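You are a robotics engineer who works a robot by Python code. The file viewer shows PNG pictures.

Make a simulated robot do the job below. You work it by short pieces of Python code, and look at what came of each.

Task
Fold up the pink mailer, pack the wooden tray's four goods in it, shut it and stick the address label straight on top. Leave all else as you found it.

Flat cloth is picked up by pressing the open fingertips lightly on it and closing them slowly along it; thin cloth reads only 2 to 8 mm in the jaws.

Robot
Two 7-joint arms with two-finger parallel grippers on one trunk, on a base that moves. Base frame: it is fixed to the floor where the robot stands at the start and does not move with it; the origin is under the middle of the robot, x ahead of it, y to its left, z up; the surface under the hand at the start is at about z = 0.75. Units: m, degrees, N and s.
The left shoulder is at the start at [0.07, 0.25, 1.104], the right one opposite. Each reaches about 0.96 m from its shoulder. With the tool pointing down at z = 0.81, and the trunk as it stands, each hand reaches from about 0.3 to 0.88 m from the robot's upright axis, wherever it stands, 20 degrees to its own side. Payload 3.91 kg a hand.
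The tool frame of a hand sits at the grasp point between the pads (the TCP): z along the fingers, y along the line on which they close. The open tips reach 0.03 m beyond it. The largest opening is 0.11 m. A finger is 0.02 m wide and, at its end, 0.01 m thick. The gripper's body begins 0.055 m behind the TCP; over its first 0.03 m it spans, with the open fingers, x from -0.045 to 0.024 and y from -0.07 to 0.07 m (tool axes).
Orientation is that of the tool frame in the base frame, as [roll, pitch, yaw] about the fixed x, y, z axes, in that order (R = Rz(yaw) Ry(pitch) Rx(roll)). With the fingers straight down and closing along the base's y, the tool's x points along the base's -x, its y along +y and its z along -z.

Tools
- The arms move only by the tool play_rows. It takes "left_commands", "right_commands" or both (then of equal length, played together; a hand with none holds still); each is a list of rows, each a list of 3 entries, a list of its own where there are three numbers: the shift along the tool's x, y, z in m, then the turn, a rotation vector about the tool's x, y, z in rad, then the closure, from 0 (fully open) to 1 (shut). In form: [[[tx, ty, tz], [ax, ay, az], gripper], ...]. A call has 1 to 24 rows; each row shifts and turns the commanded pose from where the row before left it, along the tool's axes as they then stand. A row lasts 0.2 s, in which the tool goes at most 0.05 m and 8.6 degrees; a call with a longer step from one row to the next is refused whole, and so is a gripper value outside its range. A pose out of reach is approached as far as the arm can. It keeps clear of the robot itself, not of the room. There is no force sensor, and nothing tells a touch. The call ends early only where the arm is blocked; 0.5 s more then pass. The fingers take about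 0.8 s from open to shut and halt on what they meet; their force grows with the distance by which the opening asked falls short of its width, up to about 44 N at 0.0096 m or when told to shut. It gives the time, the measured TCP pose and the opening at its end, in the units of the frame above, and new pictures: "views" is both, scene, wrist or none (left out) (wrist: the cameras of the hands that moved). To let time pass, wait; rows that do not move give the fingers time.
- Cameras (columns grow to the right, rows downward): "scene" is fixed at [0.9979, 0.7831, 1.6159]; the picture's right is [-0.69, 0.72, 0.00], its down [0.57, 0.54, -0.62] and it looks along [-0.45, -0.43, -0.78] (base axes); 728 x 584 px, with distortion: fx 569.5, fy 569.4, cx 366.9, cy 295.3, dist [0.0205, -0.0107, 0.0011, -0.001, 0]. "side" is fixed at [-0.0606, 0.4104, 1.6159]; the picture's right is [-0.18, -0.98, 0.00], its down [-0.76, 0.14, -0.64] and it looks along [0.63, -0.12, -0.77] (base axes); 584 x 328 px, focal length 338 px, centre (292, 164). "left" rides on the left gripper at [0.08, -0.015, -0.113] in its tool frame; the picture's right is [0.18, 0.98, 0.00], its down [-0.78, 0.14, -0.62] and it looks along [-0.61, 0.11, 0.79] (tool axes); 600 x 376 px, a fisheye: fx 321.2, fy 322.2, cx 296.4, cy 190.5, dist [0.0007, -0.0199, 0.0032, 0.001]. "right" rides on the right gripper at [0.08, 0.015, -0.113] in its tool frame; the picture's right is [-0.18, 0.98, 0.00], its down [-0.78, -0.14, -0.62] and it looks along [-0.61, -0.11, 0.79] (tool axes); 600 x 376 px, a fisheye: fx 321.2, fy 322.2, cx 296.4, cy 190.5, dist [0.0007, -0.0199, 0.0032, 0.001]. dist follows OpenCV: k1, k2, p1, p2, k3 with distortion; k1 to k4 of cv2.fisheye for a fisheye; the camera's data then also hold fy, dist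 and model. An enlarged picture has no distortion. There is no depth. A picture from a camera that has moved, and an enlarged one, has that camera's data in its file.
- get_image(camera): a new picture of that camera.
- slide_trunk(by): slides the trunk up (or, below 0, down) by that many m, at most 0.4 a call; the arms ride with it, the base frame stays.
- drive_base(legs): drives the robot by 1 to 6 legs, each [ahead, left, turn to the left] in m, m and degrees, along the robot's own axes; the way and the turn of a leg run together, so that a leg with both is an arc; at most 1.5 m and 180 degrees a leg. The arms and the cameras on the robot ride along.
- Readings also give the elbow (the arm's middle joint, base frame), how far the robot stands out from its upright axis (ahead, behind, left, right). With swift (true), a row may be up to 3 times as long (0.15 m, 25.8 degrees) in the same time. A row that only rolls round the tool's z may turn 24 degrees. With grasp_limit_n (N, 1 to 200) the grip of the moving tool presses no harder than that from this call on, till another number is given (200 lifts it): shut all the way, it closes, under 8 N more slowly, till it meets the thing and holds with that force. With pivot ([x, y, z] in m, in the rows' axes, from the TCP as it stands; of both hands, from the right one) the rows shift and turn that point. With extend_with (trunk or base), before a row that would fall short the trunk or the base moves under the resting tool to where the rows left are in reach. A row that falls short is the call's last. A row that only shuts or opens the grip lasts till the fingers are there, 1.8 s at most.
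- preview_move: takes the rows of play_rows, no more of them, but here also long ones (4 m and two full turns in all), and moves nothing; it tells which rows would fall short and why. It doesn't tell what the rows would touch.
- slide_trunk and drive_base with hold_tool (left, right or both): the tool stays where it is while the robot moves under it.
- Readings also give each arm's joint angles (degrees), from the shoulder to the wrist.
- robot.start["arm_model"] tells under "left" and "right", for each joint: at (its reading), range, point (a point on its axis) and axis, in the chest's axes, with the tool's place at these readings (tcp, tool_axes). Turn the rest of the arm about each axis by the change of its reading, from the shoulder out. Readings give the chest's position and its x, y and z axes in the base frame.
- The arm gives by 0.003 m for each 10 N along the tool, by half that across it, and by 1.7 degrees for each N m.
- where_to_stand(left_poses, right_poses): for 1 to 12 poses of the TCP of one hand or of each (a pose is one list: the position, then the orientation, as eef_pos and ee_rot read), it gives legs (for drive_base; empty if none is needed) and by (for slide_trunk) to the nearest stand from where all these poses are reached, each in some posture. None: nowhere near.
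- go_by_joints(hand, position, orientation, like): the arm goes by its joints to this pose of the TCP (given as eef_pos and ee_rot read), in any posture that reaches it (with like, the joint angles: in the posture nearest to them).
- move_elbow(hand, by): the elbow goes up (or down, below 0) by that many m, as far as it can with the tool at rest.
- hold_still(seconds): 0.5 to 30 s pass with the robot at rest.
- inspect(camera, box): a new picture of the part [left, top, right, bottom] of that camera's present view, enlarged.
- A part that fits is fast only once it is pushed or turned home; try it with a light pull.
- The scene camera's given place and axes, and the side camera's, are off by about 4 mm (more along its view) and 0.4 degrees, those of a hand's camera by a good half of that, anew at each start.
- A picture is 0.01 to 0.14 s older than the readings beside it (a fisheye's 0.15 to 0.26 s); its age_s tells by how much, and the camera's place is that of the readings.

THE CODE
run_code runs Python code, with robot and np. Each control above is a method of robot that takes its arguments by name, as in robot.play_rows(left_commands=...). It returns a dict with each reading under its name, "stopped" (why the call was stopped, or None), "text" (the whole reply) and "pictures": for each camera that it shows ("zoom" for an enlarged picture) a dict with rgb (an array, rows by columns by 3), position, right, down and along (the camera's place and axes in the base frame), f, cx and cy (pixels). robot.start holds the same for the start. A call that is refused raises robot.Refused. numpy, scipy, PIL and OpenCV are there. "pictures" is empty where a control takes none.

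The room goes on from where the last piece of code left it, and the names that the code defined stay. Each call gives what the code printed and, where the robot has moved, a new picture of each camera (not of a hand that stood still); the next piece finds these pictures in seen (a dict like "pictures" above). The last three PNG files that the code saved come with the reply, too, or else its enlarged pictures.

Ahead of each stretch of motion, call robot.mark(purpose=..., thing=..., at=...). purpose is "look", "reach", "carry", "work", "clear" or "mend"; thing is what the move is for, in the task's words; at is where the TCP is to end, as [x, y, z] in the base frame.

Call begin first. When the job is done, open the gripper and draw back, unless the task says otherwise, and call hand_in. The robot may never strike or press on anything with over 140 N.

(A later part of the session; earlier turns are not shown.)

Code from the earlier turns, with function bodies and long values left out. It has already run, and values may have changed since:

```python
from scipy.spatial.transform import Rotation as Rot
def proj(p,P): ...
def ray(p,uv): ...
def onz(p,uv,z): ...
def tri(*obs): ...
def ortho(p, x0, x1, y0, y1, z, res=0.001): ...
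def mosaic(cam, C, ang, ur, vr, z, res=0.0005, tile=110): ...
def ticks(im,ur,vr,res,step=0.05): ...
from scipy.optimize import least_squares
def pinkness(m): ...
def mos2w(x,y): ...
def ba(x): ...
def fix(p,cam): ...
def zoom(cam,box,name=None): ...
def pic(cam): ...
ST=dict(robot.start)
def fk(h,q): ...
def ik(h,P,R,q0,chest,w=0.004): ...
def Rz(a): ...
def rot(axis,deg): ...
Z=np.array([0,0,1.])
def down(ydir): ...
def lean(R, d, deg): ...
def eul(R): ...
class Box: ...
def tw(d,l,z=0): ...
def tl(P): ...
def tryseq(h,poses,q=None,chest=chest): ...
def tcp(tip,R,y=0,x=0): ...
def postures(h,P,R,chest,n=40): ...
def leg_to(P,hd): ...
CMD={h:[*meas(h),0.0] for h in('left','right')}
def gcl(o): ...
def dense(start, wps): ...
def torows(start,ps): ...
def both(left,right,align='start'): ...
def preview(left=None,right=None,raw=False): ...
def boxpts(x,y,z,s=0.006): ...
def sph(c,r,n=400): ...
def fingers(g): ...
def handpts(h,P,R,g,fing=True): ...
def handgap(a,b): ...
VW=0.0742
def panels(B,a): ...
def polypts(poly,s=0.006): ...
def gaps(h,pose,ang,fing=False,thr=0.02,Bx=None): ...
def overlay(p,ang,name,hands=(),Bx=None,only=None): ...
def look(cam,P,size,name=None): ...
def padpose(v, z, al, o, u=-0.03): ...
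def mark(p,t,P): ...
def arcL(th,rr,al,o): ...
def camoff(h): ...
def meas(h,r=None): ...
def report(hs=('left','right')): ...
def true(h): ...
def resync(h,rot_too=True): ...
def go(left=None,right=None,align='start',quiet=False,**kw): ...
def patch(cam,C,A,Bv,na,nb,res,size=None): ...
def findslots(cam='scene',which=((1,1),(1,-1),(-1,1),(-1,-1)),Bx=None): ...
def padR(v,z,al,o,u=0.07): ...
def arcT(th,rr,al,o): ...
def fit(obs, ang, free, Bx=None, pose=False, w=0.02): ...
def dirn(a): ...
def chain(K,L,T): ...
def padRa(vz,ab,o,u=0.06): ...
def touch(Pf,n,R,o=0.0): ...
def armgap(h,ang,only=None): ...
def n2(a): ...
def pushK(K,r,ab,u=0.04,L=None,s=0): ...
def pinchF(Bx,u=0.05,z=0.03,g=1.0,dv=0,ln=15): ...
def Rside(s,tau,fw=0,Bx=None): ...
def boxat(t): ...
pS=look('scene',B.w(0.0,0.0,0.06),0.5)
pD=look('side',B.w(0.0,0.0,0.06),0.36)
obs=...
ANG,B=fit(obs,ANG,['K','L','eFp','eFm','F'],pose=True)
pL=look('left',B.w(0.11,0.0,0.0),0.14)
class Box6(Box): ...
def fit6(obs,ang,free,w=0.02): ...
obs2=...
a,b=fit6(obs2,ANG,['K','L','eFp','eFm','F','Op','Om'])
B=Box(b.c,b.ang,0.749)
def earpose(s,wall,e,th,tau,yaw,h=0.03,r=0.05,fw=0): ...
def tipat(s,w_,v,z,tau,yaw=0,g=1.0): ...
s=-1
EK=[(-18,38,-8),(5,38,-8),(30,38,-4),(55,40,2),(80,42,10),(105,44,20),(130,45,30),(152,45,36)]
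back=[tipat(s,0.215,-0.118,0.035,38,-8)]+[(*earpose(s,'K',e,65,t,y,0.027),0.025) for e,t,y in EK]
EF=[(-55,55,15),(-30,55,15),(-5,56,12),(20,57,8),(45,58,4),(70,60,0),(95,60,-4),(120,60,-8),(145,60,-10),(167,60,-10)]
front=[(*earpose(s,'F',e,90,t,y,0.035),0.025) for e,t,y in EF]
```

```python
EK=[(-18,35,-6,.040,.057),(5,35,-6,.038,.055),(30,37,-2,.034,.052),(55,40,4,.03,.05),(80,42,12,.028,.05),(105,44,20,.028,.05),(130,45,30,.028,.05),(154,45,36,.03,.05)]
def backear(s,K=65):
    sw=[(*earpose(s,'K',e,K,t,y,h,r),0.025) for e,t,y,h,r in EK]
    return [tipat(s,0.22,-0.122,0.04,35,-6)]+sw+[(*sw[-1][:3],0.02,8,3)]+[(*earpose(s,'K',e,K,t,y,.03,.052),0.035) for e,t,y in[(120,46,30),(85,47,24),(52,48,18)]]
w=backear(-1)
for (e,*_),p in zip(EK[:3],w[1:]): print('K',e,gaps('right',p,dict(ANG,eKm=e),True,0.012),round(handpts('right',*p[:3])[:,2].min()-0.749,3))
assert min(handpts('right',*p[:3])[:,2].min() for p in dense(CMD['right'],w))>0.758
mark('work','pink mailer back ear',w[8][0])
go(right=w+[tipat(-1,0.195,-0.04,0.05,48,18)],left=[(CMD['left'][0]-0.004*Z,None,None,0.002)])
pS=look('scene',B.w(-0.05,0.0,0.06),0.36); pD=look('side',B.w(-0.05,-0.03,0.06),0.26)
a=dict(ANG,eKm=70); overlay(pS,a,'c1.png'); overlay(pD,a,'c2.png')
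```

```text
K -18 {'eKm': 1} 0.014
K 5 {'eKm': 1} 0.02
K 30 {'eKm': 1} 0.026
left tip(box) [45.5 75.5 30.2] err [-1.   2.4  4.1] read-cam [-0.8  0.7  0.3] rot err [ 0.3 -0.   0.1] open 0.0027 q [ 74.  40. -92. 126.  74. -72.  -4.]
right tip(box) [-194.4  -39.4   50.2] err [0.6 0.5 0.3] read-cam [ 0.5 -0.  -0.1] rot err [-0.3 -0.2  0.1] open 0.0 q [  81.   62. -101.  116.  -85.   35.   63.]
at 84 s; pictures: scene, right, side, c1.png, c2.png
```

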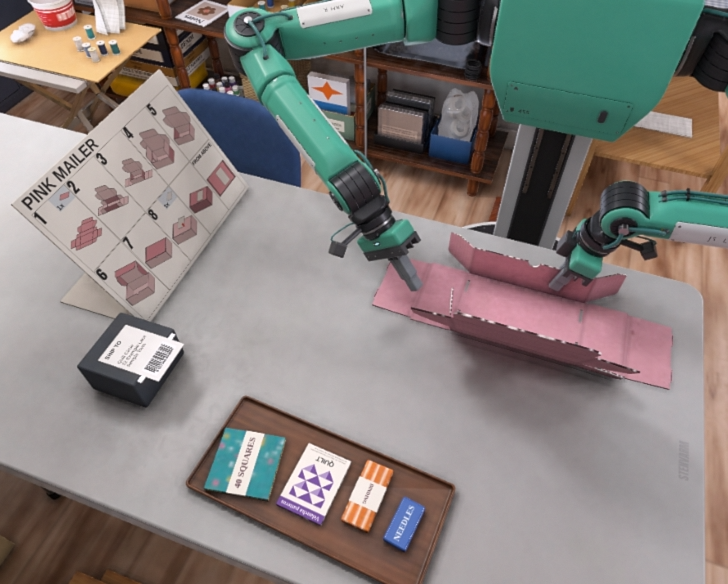

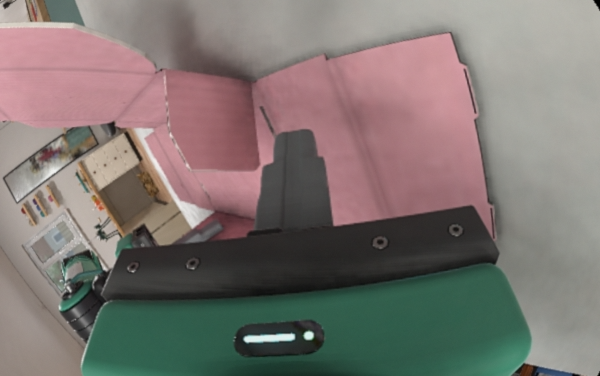

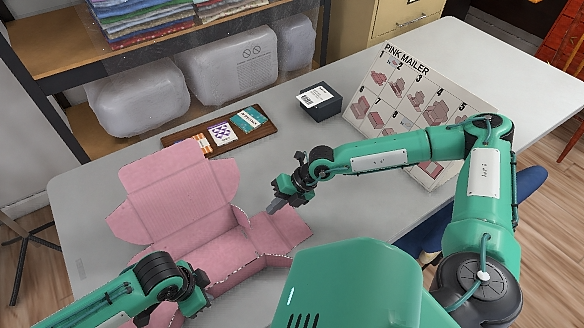

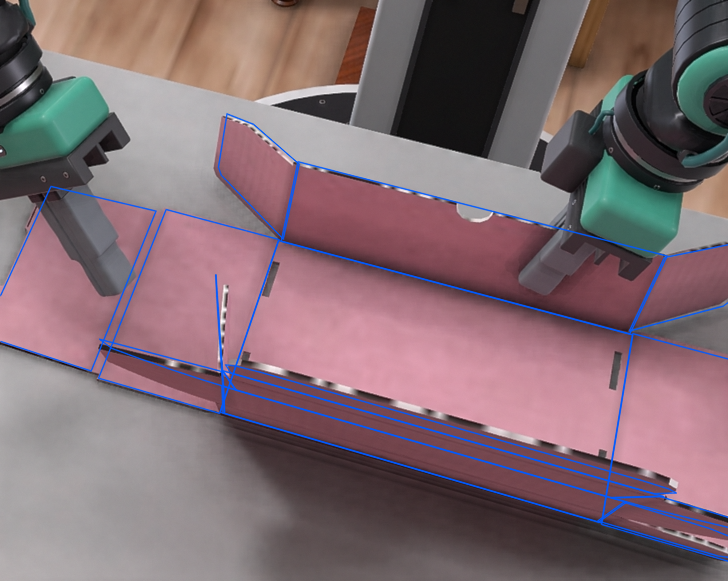

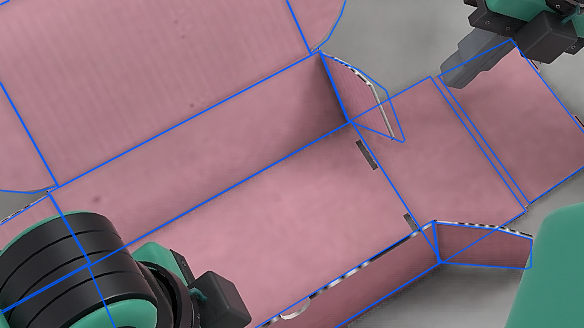

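```python
ANG['eKm']=75
def frontear(s,emax=168,e0=-55):
    EF=[x for x in[(-55,55,15),(-30,55,15),(-5,56,12),(20,57,8),(45,58,4),(70,60,0),(95,60,-4),(120,60,-8),(145,60,-10)] if x[0]>=e0]+[(emax,60,-10)]
    sw=[(*earpose(s,'F',e,90,t,y,0.035),0.025) for e,t,y in EF]
    return sw+[(*sw[-1][:3],0.02,8,4)]+[(*earpose(s,'F',e,90,60,y,0.035),0.035) for e,y in[(135,-8),(100,-4),(62,0)]]
w=[tipat(-1,0.2,0.04,0.06,52,15),tipat(-1,0.195,0.125,0.07,55,15),tipat(-1,0.16,0.138,0.05,55,15)]+frontear(-1)
print([gaps('right',p,ANG,True,0.008) for p in dense(CMD['right'],w[:3])])
mark('work','pink mailer front ear',w[12][0])
go(right=w+[tipat(-1,0.2,0.015,0.045,68,0,gcl(0.03))])
pS=look('scene',B.w(-0.05,0.0,0.06),0.36); pD=look('side',B.w(-0.05,-0.03,0.06),0.26)
a=dict(ANG,eFm=80); overlay(pS,a,'c1.png'); overlay(pD,a,'c2.png')
```

```text
[{}, {}, {}, {}, {}]
right tip(box) [-199.7   16.2   46.7] err [0.3 1.2 1.6] read-cam [-0.1  0.1 -0.2] rot err [ 0.1 -0.   0.1] open 0.03 q [  91.   56. -108.  120.  -88.   55.   61.]
at 90 s; pictures: scene, right, side, c1.png, c2.png
```

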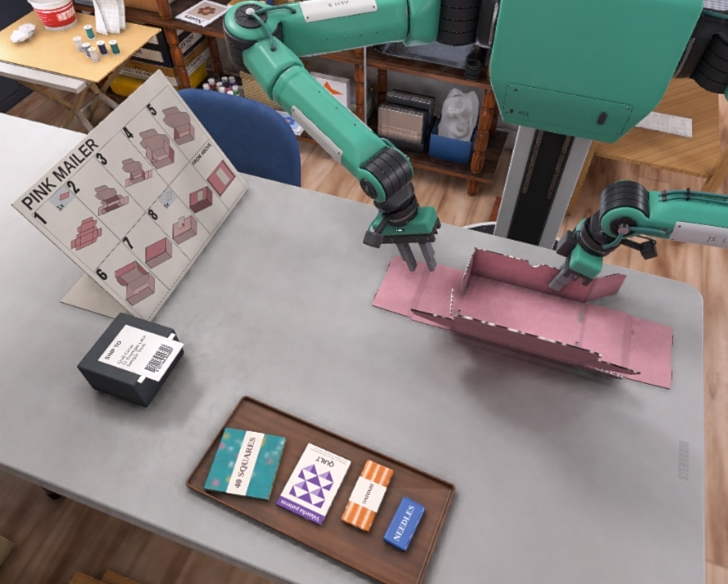

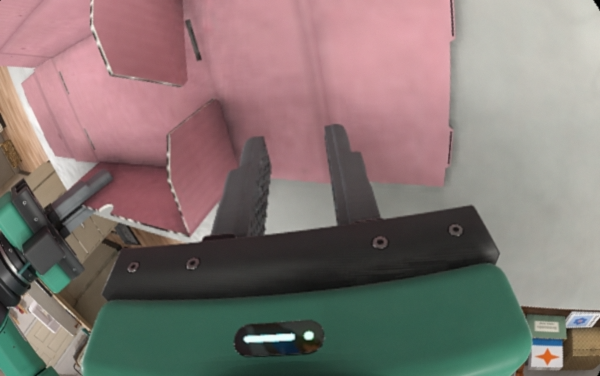

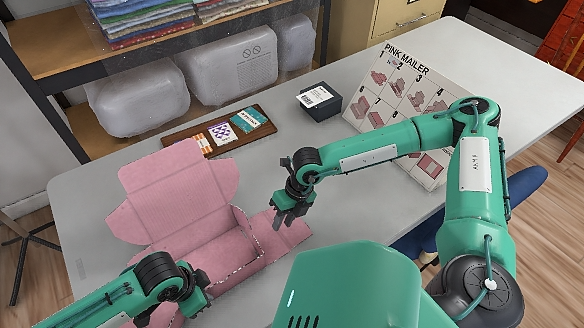

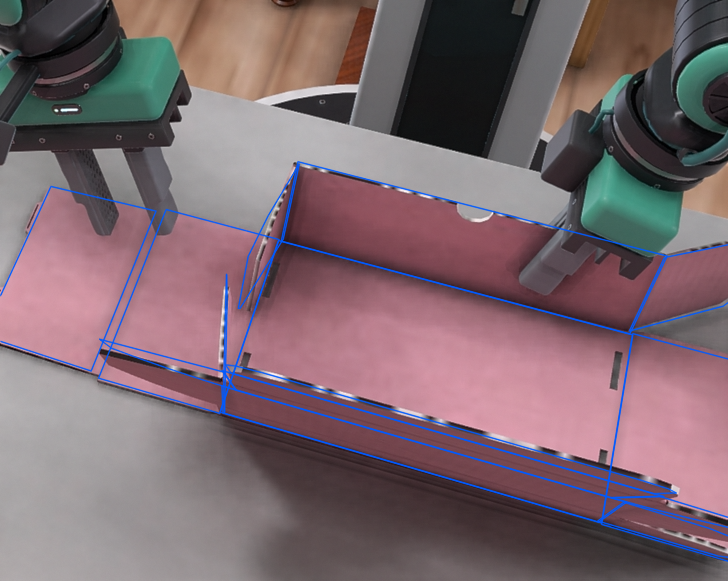

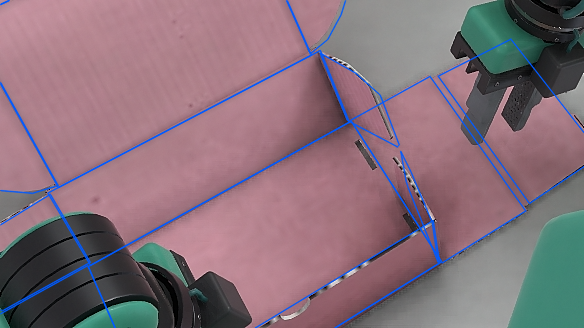

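```python
ANG['eFm']=85
def padS(s,w_,z,tau,o,v=0.01,fw=0,fin=1):   # pad tip of the outer (fin=1) or inner (fin=-1) finger
    R=Rside(s,tau,fw); return (tcp(B.w(s*w_,v,z),R,fin*o/2),R,gcl(o))
s=-1
mark('reach','pink mailer side flap',padS(s,0.278,0,86,.07)[0])
go(right=[(*padS(s,0.275,0.025,82,.065),0.035),(*padS(s,0.280,0.008,86,.07),0.015),(*padS(s,0.279,-0.003,86,.07),0.005)])
overlay(look('right',B.w(s*0.272,0.0,0.0),0.06),ANG,'c2.png',('right',))
```

```text
right tip(box) [-244.2    9.7    4.4] err [ 0.2 -0.3  5. ] read-cam [ 0.3 -0.3  0.4] rot err [-0.7  0.  -0.1] open 0.0703 q [  91.   51. -113.  117.  -99.   66.   68.]
at 92 s; pictures: scene, right, side, c2.png
```

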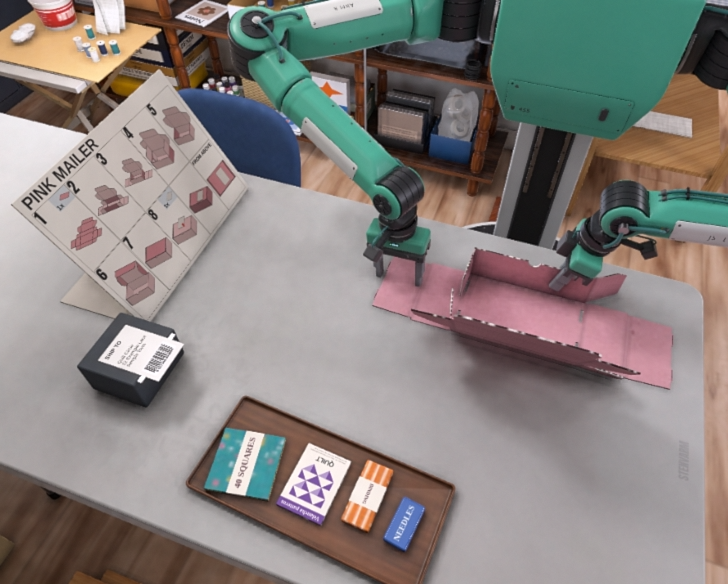

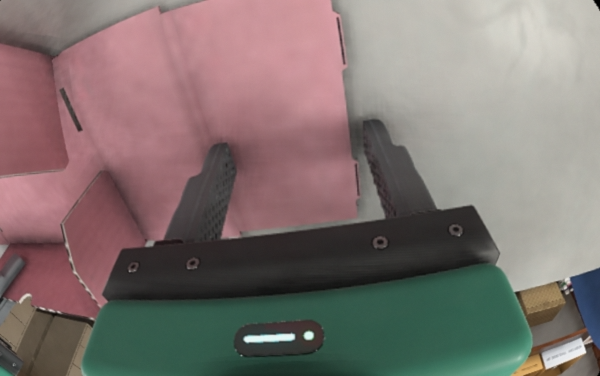

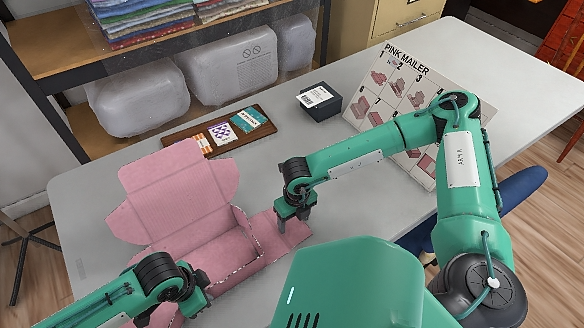

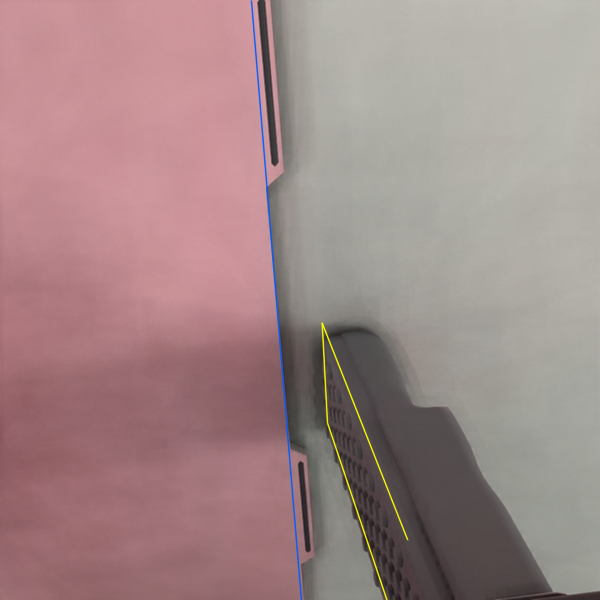

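```python
def scoop(s,WE=0.272,dz=0.0):
    return [(*padS(s,WE-a/1000,z/1000+dz,t,.07,0.008),0.004) for a,z,t in [(-3,-2,86),(0.5,-2,86),(3,-1.2,86),(4.5,0.5,85),(6,3.5,81),(7.5,7.5,75),(9,12,69),(10.5,17,63)]]
mark('work','pink mailer side flap',scoop(-1)[-1][0])
go(right=scoop(-1)); report(['left'])
look('right',B.w(s*0.25,0.0,0.015),0.1,'c2.png')
pS=look('scene',B.w(-0.15,0.0,0.03),0.25); overlay(pS,ANG,'c1.png')
```

```text
right tip(box) [-236.4    7.9   33.3] err [-5.5 -0.2  0.7] read-cam [-0.1  0.4  0. ] rot err [-1.2 -0.1 -0.1] open 0.0714 q [  86.   62. -106.  117.  -84.   53.   49.]
left tip(box) [48.4 75.6 30.8] err [1.8 2.6 4.9] read-cam [-0.9  0.2  1.3] rot err [ 0.1  0.1 -0.5] open 0.0027 q [ 74.  41. -92. 126.  74. -72.  -4.]
at 95 s; pictures: scene, right, side, c2.png, c1.png
```

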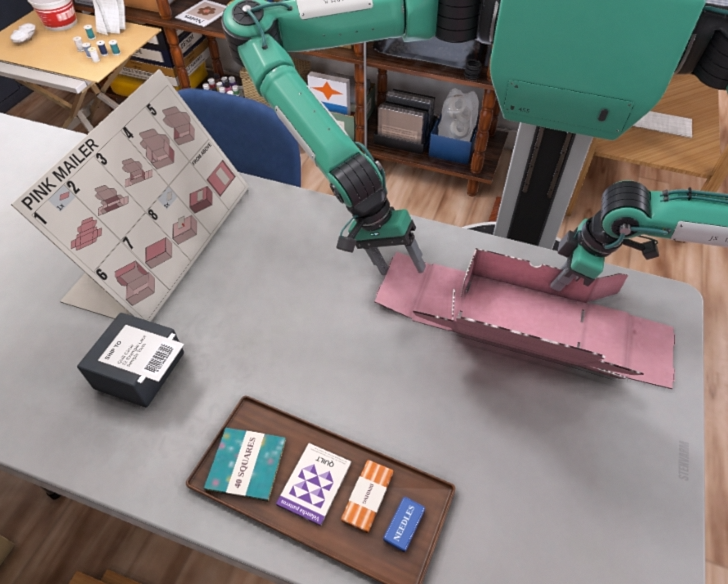

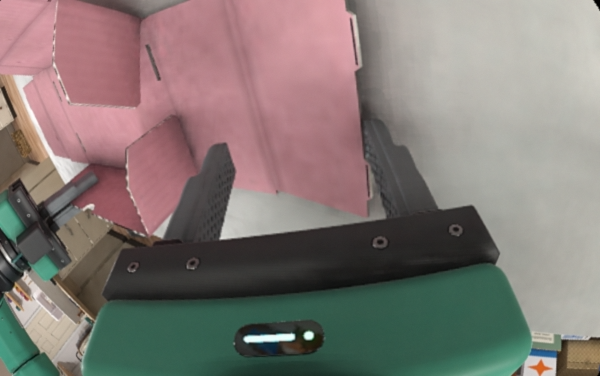

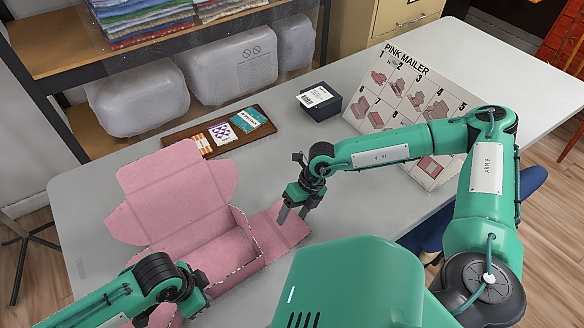

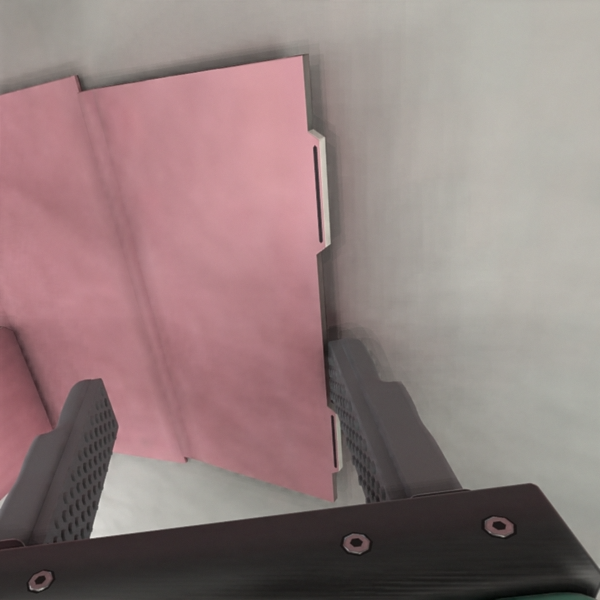

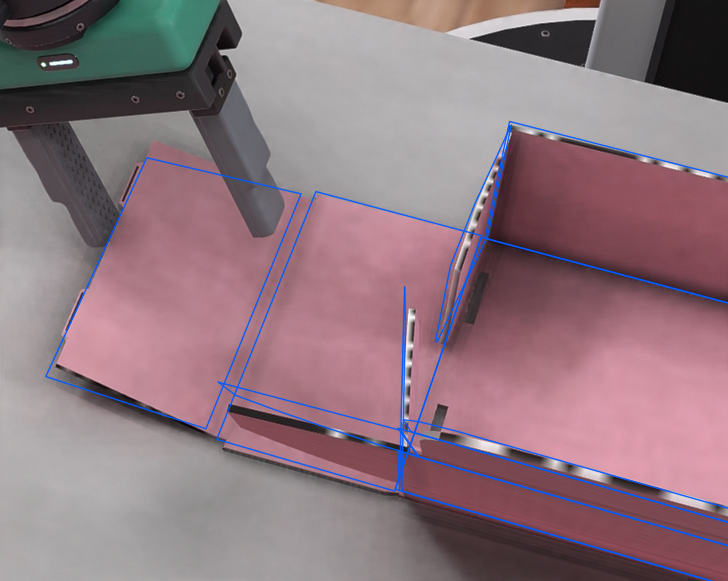

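```python
WO=0.1160; LO=0.0768; LI=0.079
def d2(a): return np.array([np.cos(np.radians(a)),np.sin(np.radians(a))])
def sidetip(O,a,ov): return np.array([WO,0.0015])+LO*d2(O)+(LI-ov)*d2(a)+0.0015*d2(a-90)
def raise_side(s):
    w=[(*padS(s,0.257,0.025,57,.07,0.008),0.008),(*padS(s,0.250,0.033,53,.07,0.008),0.01),(*padS(s,0.240,0.042,50,.06,0.008),0.012)]
    for O,a,ov,t,o in [(28,40,.027,48,.05),(44,56,.026,45,.045),(59,71,.025,42,.045),(73,86,.025,39,.045),(85,102,.025,36,.045)]:
        w.append((*padS(s,*sidetip(O,a,ov),t,o,0.012),0.02))
    return w
w=raise_side(-1)
print([gaps('right',p,dict(ANG,Om=-999)|{'Om':0},False,0.02) for p in w]); preview(right=w)
mark('work','pink mailer side wall',w[-1][0])
go(right=w); report(['left'])
pR=look('right',B.w(s*0.11,0.0,0.07),0.18); a=dict(ANG,Om=85,Sm=8,Im=9,eKm=88,eFm=88); overlay(pR,a,'c2.png')
pS=look('scene',B.w(-0.1,0.0,0.07),0.28); overlay(pS,a,'c1.png')
pD=look('side',B.w(-0.1,-0.02,0.07),0.2); overlay(pD,a,'c3.png')
```

```text
[{}, {}, {}, {}, {}, {}, {}, {}]
right 14 rows: every row is in reach
right tip(box) [-100.3   14.4  148.6] err [-0.5  2.3 -0.7] read-cam [-0.2 -0.  -0. ] rot err [-0.2 -0.3  0.2] open 0.0448 q [ 84.  57. -96. 121. -63.  37.  45.]
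left tip(box) [46.2 75.9 30.6] err [-0.3  2.9  4.6] read-cam [-0.3  0.1  0.2] rot err [ 0.1 -0.  -0.2] open 0.0027 q [ 74.  40. -92. 126.  74. -72.  -4.]
at 98 s; pictures: scene, right, side, c2.png, c1.png, c3.png
```

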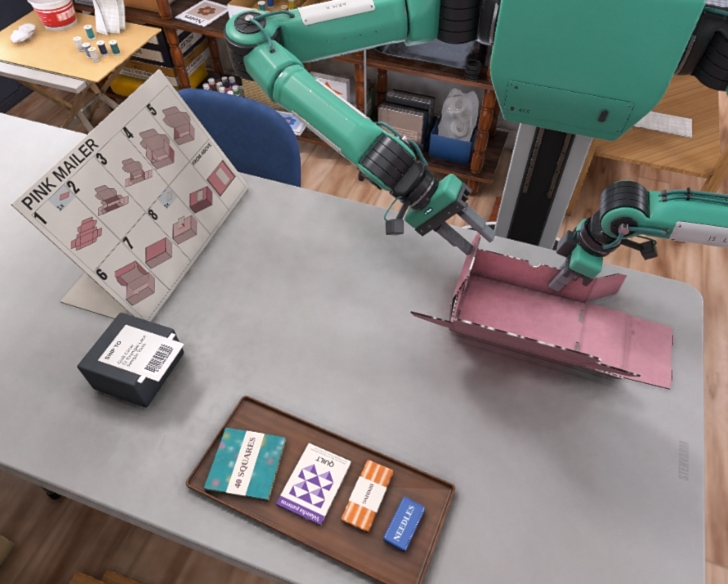

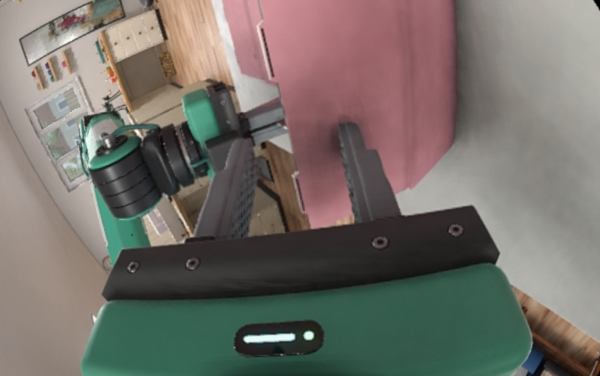

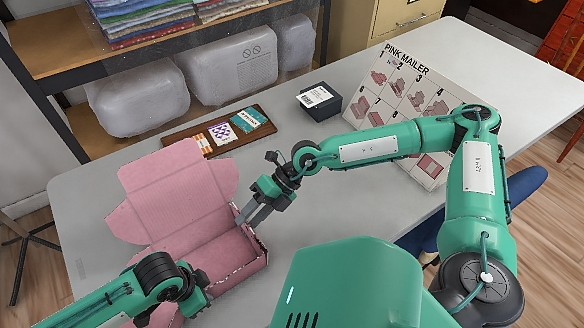

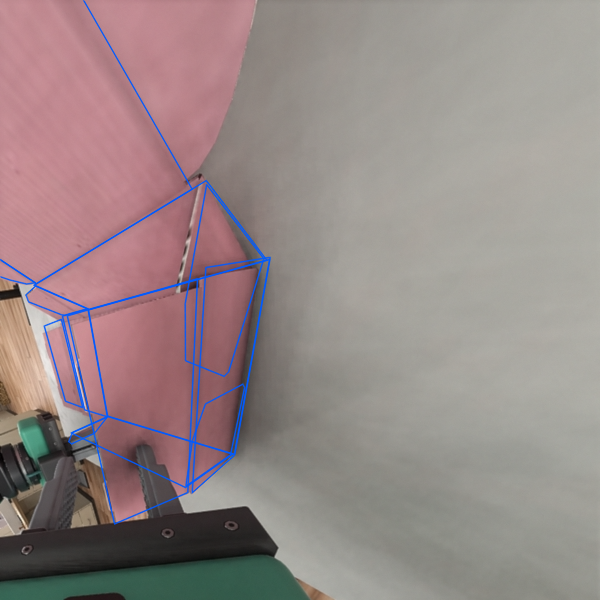

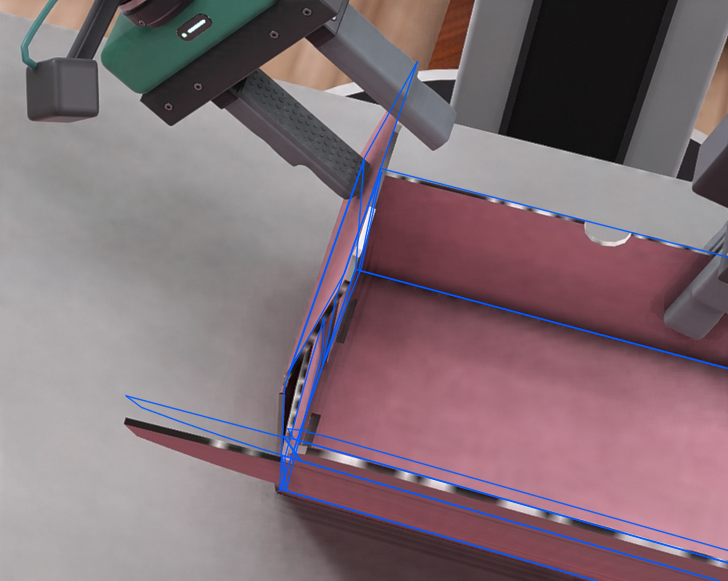

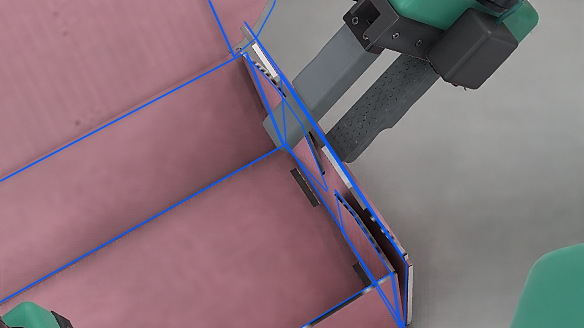

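```python
def innerpt(a,s_,O=90):
    I=np.array([WO,0.0015])+LO*d2(O)+0.006*d2((O+a)/2); return I+s_*d2(a)+0.0015*d2(a-90)
def roll1(s):
    return [(*padS(s,*innerpt(120,.049,88),33,.045,.012),0.02),(*padS(s,*innerpt(137,.046,89),37,.045,.012),0.02),
            (*padS(s,*innerpt(150,.018),54,.04,.012),0.02),(*padS(s,*innerpt(166,.045),76,.056,.012,fin=-1),0.02),(*padS(s,*innerpt(186,.043),84,.054,.012,fin=-1),0.012)]
w=roll1(-1)
for p in w:
    R=p[1]; o=0.11*(1-p[2]); print(B.l(p[0]+R@[0,o/2,.03])[[0,2]].round(3),B.l(p[0]+R@[0,-o/2,.03])[[0,2]].round(3),round(handgap(CMD['left'],p),3))
mark('work','pink mailer inner side wall',w[-1][0])
go(right=w); report(['left'])
a=dict(ANG,Om=88,Sm=48,Im=50,eKm=90,eFm=90,K=80)
pR=look('right',B.w(s*0.09,-0.02,0.06),0.14); overlay(pR,a,'c2.png',only=['Om','Im','K'])
pS=look('scene',B.w(-0.08,0.0,0.05),0.24); overlay(pS,a,'c1.png',only=['Om','Im','K'])
pD=look('side',B.w(-0.08,-0.02,0.05),0.17); overlay(pD,a,'c3.png',only=['Om','Im','K'])
```

```text
[-0.094  0.127] [-0.07   0.165] 0.103
[-0.082  0.116] [-0.055  0.152] 0.086
[-0.098  0.094] [-0.066  0.117] 0.088
[-0.123  0.082] [-0.069  0.095] 0.089
[-0.122  0.074] [-0.069  0.079] 0.071
right tip(box) [-98.2  11.3  88.5] err [-1.9 -0.7 12.1] read-cam [-0.3 -0.5  0.3] rot err [-1.6  0.1  0.1] open 0.0548 q [ 105.   30. -115.  115.  -85.   64.   82.]
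left tip(box) [45.8 75.7 30.4] err [-0.6  2.9  4.4] read-cam [-0.1  0.4  0.3] rot err [-0.3 -0.1 -0.2] open 0.0027 q [ 74.  40. -92. 125.  73. -72.  -4.]
at 101 s; pictures: scene, right, side, c2.png, c1.png, c3.png
```

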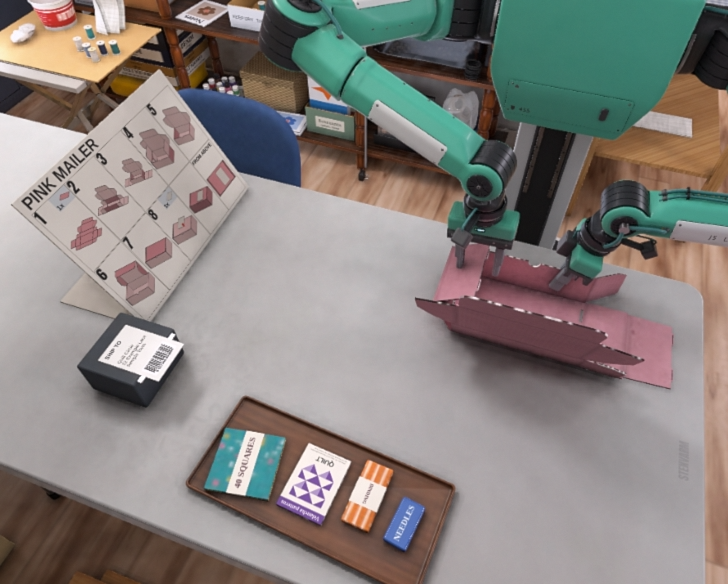

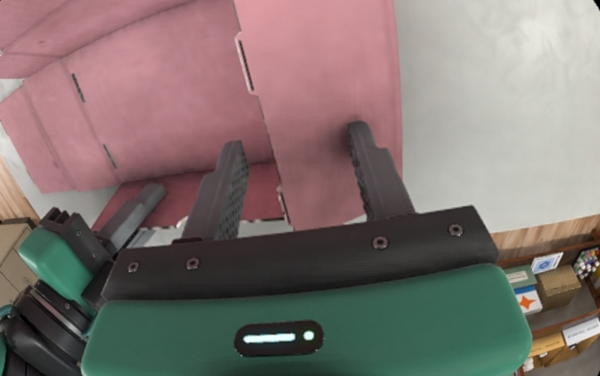

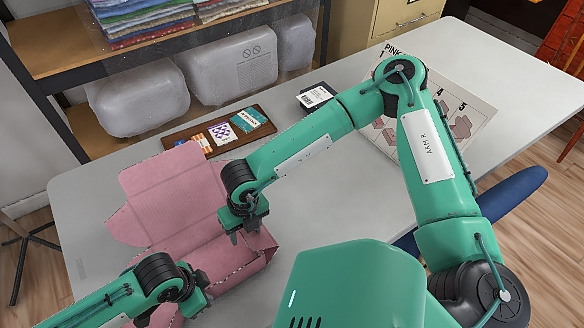

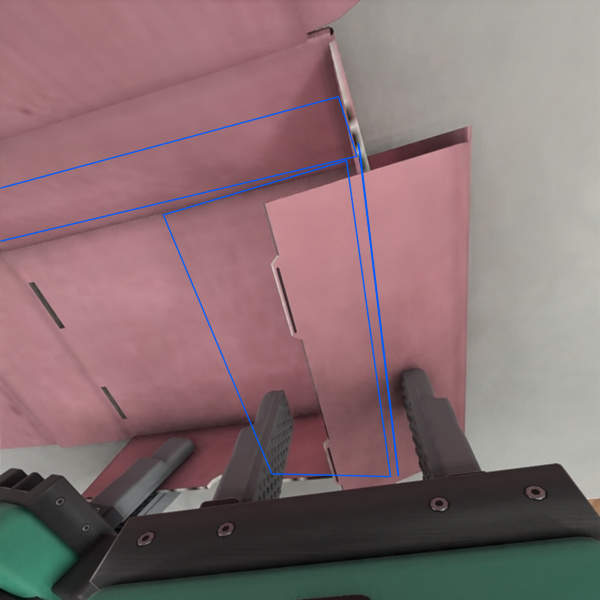

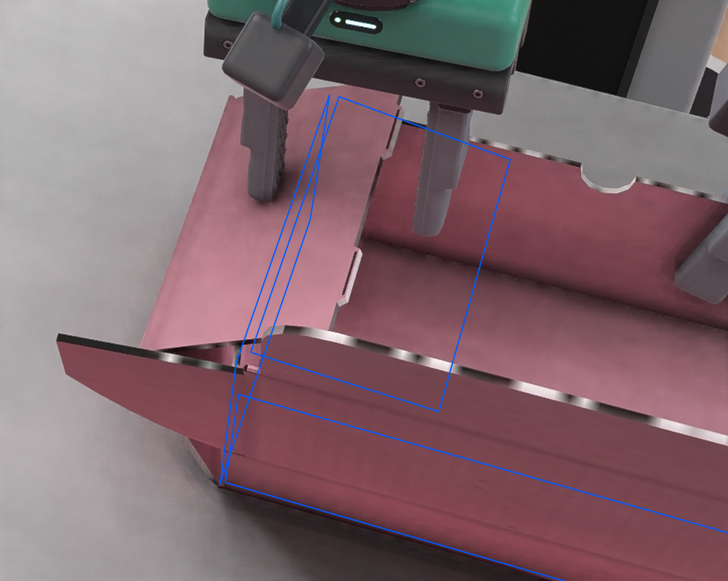

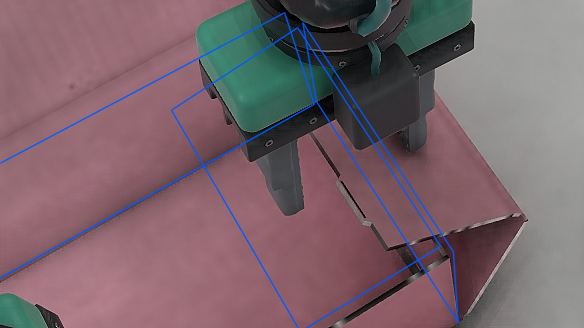

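```python
a,_=fit([(pD,'Om',2,(526,216)),(pD,'Im',2,(388,247)),(pR,'Om',1,(470,127)),(pR,'Im',1,(266,203)),(pR,'K',3,(331,38))],dict(ANG,Om=55,Sm=50,Im=50),['Om','Sm','Im','K'],w=0.1)
mark('mend','pink mailer side wall',padS(-1,0.2,0.15,60,.08)[0])
w=[(*padS(-1,0.124,0.092,84,.054,.012),0.01),(*padS(-1,0.135,0.115,78,.06,.012),0.02),(*padS(-1,0.165,0.145,68,.07,.012),0.03),(*padS(-1,0.215,0.14,55,.08,.012),0.03)]
go(right=w); report(['left'])
a=dict(ANG,Om=45,Sm=26,Im=26,eKm=80,eFm=86)
pR=look('right',B.w(s*0.13,-0.02,0.06),0.2); overlay(pR,a,'c2.png',only=['Om','Im','K'])
pS=look('scene',B.w(-0.1,0.0,0.06),0.26); overlay(pS,a,'c1.png',only=['Om','Im','K'])
pD=look('side',B.w(-0.1,-0.02,0.06),0.2); overlay(pD,a,'c3.png',only=['Om','Im','K'])
```

```text
{'Om': np.float64(58.2), 'Sm': np.float64(36.6), 'Im': np.float64(59.3), 'K': np.float64(69.8)} pose [] rms px 4.6
right tip(box) [-183.2   12.5  163.3] err [-0.8  0.6  0.4] read-cam [-0.2  0.3  0.4] rot err [-0.2  0.1 -0.1] open 0.0795 q [ 100.   61. -104.  122.  -69.   53.   52.]
left tip(box) [45.3 74.7 30.3] err [-1.2  1.7  4.3] read-cam [0.1 0.3 0.2] rot err [ 0.  -0.1 -0.1] open 0.0027 q [ 74.  40. -93. 125.  73. -71.  -4.]
at 103 s; pictures: scene, right, side, c2.png, c1.png, c3.png
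```

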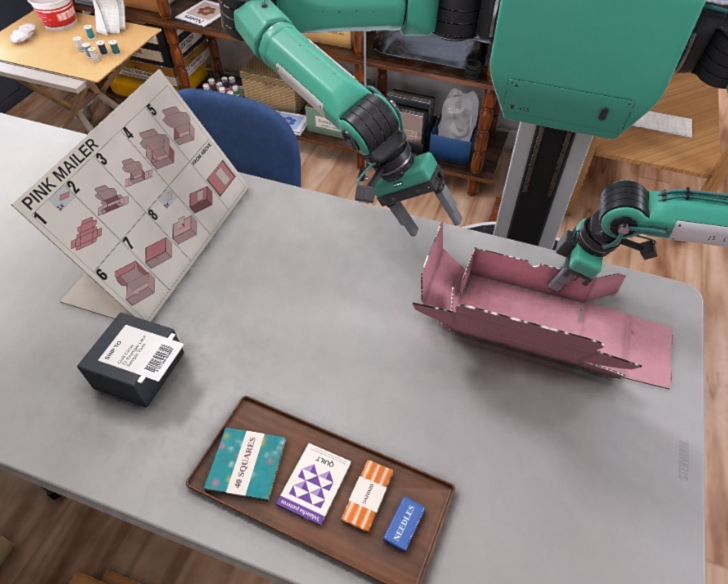

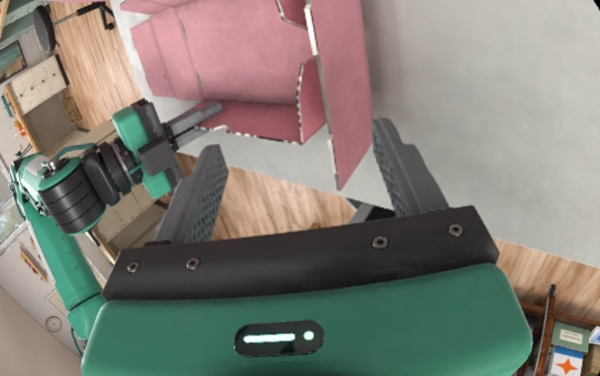

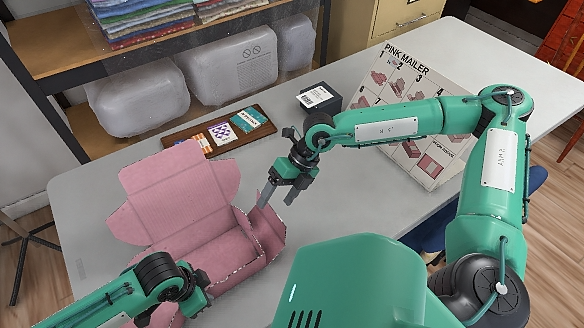

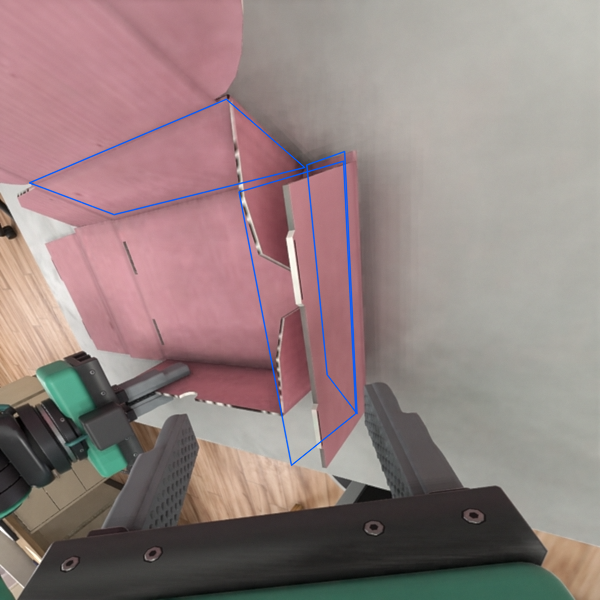

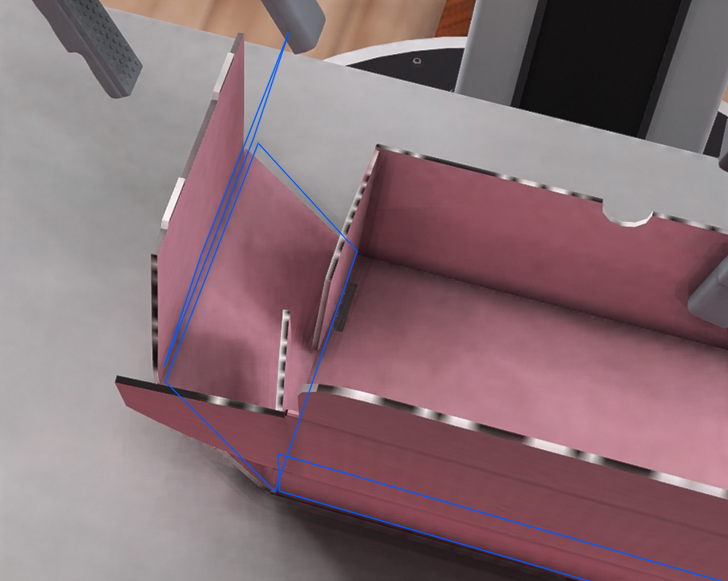

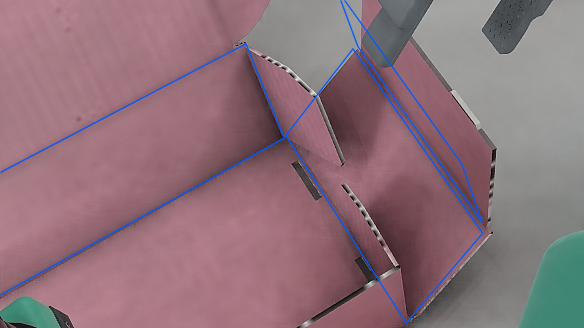

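```python
def two(s,pin,pout,v=0.012,fw=0):   # pad tips of the inner and the outer finger, in (w,z)
    d=np.array(pin)-np.array(pout); o=np.linalg.norm(d); tau=np.degrees(np.arctan2(-d[0],d[1]))
    return padS(s,pout[0],pout[1],tau,o,v,fw)
def roll_up(s,first=50):
    w=[(*padS(s,*innerpt(a_,.045,O),t,.064,.012,fin=-1),0.02) for O,a_,t in[(50,92,31),(65,107,32),(78,120,33),(87,132,34)] if O>=first]
    w+=[(*two(s,innerpt(a_,.045),(0.1195,z)),0.012) for a_,z in[(146,.062),(160,.062),(173,.062),(186,.061)]]
    return w
w=[(*padS(-1,0.208,0.16,43,.07,.012,fin=-1),0.04),(*padS(-1,0.205,0.105,31,.064,.012,fin=-1),0.03)]+roll_up(-1)
for p in w:
    R=p[1]; o=0.11*(1-p[2]); print(B.l(p[0]+R@[0,o/2,.03])[[0,2]].round(3),B.l(p[0]+R@[0,-o/2,.03])[[0,2]].round(3),round(handgap(CMD['left'],p),3),gaps('right',p,dict(ANG,K=75,L=0,Om=60,Sm=30,Im=30),False,0.02))
mark('work','pink mailer inner side wall',w[-1][0])
go(right=w); report(['left'])
a=dict(ANG,Om=89,Sm=48,Im=49,eKm=90,eFm=90,K=80)
pR=look('right',B.w(s*0.09,-0.02,0.06),0.14); overlay(pR,a,'c2.png',only=['Om','Im','K'])
pS=look('scene',B.w(-0.08,0.0,0.05),0.24); overlay(pS,a,'c1.png',only=['Om','Im','K'])
pD=look('side',B.w(-0.08,-0.02,0.05),0.17); overlay(pD,a,'c3.png',only=['Om','Im','K'])
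```

```text
[-0.256  0.109] [-0.208  0.16 ] 0.232 {}
[-0.238  0.05 ] [-0.205  0.105] 0.227 {}
[-0.2    0.056] [-0.167  0.111] 0.189 {}
[-0.171  0.066] [-0.137  0.121] 0.159 {}
[-0.145  0.069] [-0.11   0.122] 0.133 {}
[-0.125  0.065] [-0.089  0.118] 0.112 {}
[-0.12   0.062] [-0.077  0.11 ] 0.1 {}
[-0.12   0.062] [-0.071  0.1  ] 0.095 {}
[-0.12   0.062] [-0.068  0.09 ] 0.094 {'Im': 19}
[-0.12   0.061] [-0.067  0.079] 0.09 {'Im': 13}
right tip(box) [-95.   10.8  82.4] err [-2.6 -1.2 12.1] read-cam [-0.2  0.   0.5] rot err [ 1.4  0.  -0. ] open 0.0555 q [ 111.   34. -126.  118.  -78.   42.   73.]
left tip(box) [46.5 75.  30. ] err [0.  2.2 4. ] read-cam [0.2 0.2 0.8] rot err [-0.3 -0.1 -0.2] open 0.0027 q [ 74.  40. -92. 126.  74. -72.  -4.]
at 107 s; pictures: scene, right, side, c2.png, c1.png, c3.png
```

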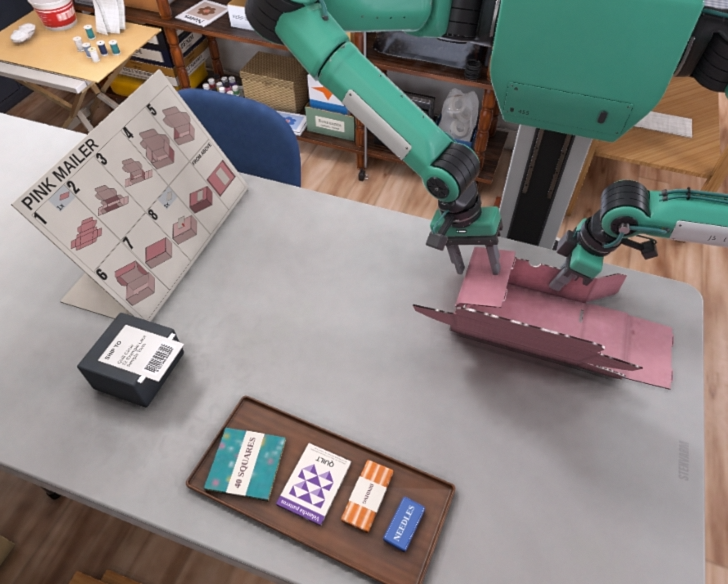

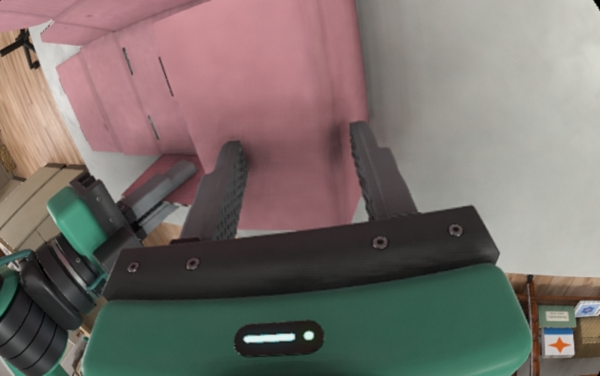

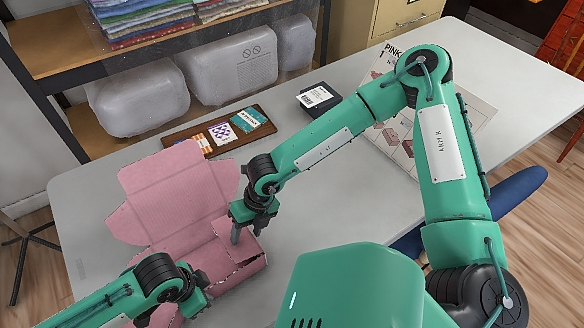

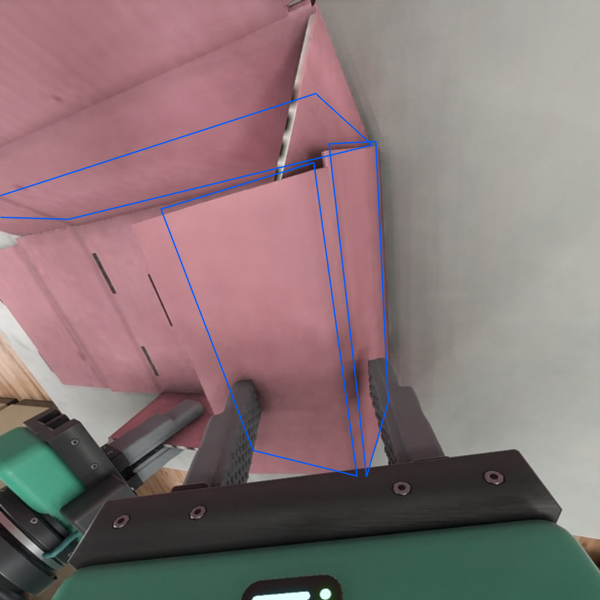

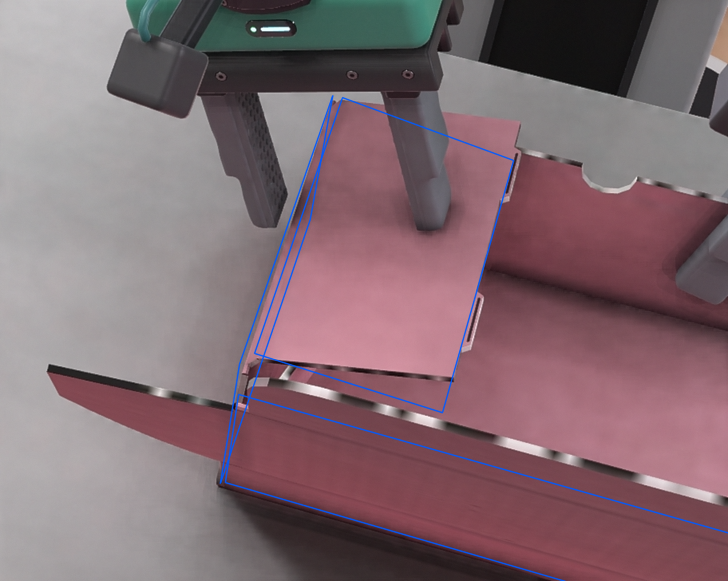

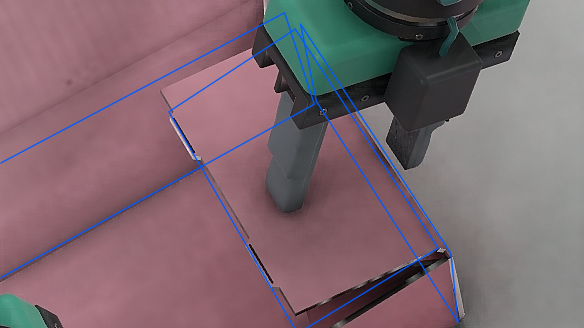

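```python
mark('mend','pink mailer inner side wall',CMD['right'][0]+0.007*Z)
go(right=[(CMD['right'][0]+0.007*Z,None,None,0.004)])
pS=look('scene',B.w(0.1,-0.08,0.06),0.24); pD=look('side',B.w(0.1,-0.1,0.08),0.2); pL=look('left',B.w(0.14,-0.09,0.05),0.16)
a=dict(ANG,K=63,L=-3)
for p,n in((pS,'c1.png'),(pD,'c2.png'),(pL,'c3.png')): overlay(p,a,n,only=['K','eKp','Dp','Op','L'])
def pinchK(K,w_=0.104,h=0.036,tau=30,g=1.0,back=0):
    t=np.radians(K); a_=-np.cos(t)*B.V+np.sin(t)*Z; tt=np.radians(tau)
    z=-(np.cos(tt)*B.U+np.sin(tt)*a_); x=-np.sin(tt)*B.U+np.cos(tt)*a_; R=np.stack([x,np.cross(z,x),z],1)
    return (tcp(B.w(w_,-VW,0.0015)+h*a_-back*z,R),R,g)
chest=(np.array(ST['chest position']),np.array(ST['chest axes']).T)
postures('left',*pinchK(63)[:2],chest); print(); postures('left',*pinchK(90)[:2],chest)
```

```text
right tip(box) [-94.9  10.6  83.1] err [-2.2 -1.4  5.9] read-cam [-0.2  0.2  0.3] rot err [ 0.7  0.  -0.1] open 0.0554 q [ 112.   34. -126.  118.  -78.   42.   74.]
left margin 48 [ 61.  44. -78.  79. -42.  67. -62.] elbow [0.04 0.85 0.96]
left margin 37 [ 46.  38. -51.  79. 119. -78. 127.] elbow [0.01 0.82 0.89]
left margin 3 [  99.  -17.  144.   79.  -89. -102.   49.] elbow [0.15 0.48 1.15]
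left margin 1 [  99.   31. -146.   79. -162.  -59.   80.] elbow [0.12 0.78 1.15]

left margin 49 [ 55.  51. -73.  95. -54.  50. -75.] elbow [-0.    0.89  0.96]
left margin 49 [ 42.  46. -52.  95. -67.  60. -68.] elbow [-0.03  0.87  0.9 ]
left margin 48 [ 35.  42. -41.  95. 105. -67. 114.] elbow [-0.04  0.85  0.86]
left margin 0 [ 104.   38. -146.   95. -158.  -38.   50.] elbow [0.09 0.83 1.17]
left margin 0 [ 104.  -20.  147.   95.  100.   95. -162.] elbow [0.14 0.46 1.18]
left margin 0 [104. -20. 147.  95. -81. -95.  18.] elbow [0.14 0.46 1.18]
at 110 s; pictures: scene, side, c1.png, c2.png, c3.png
```

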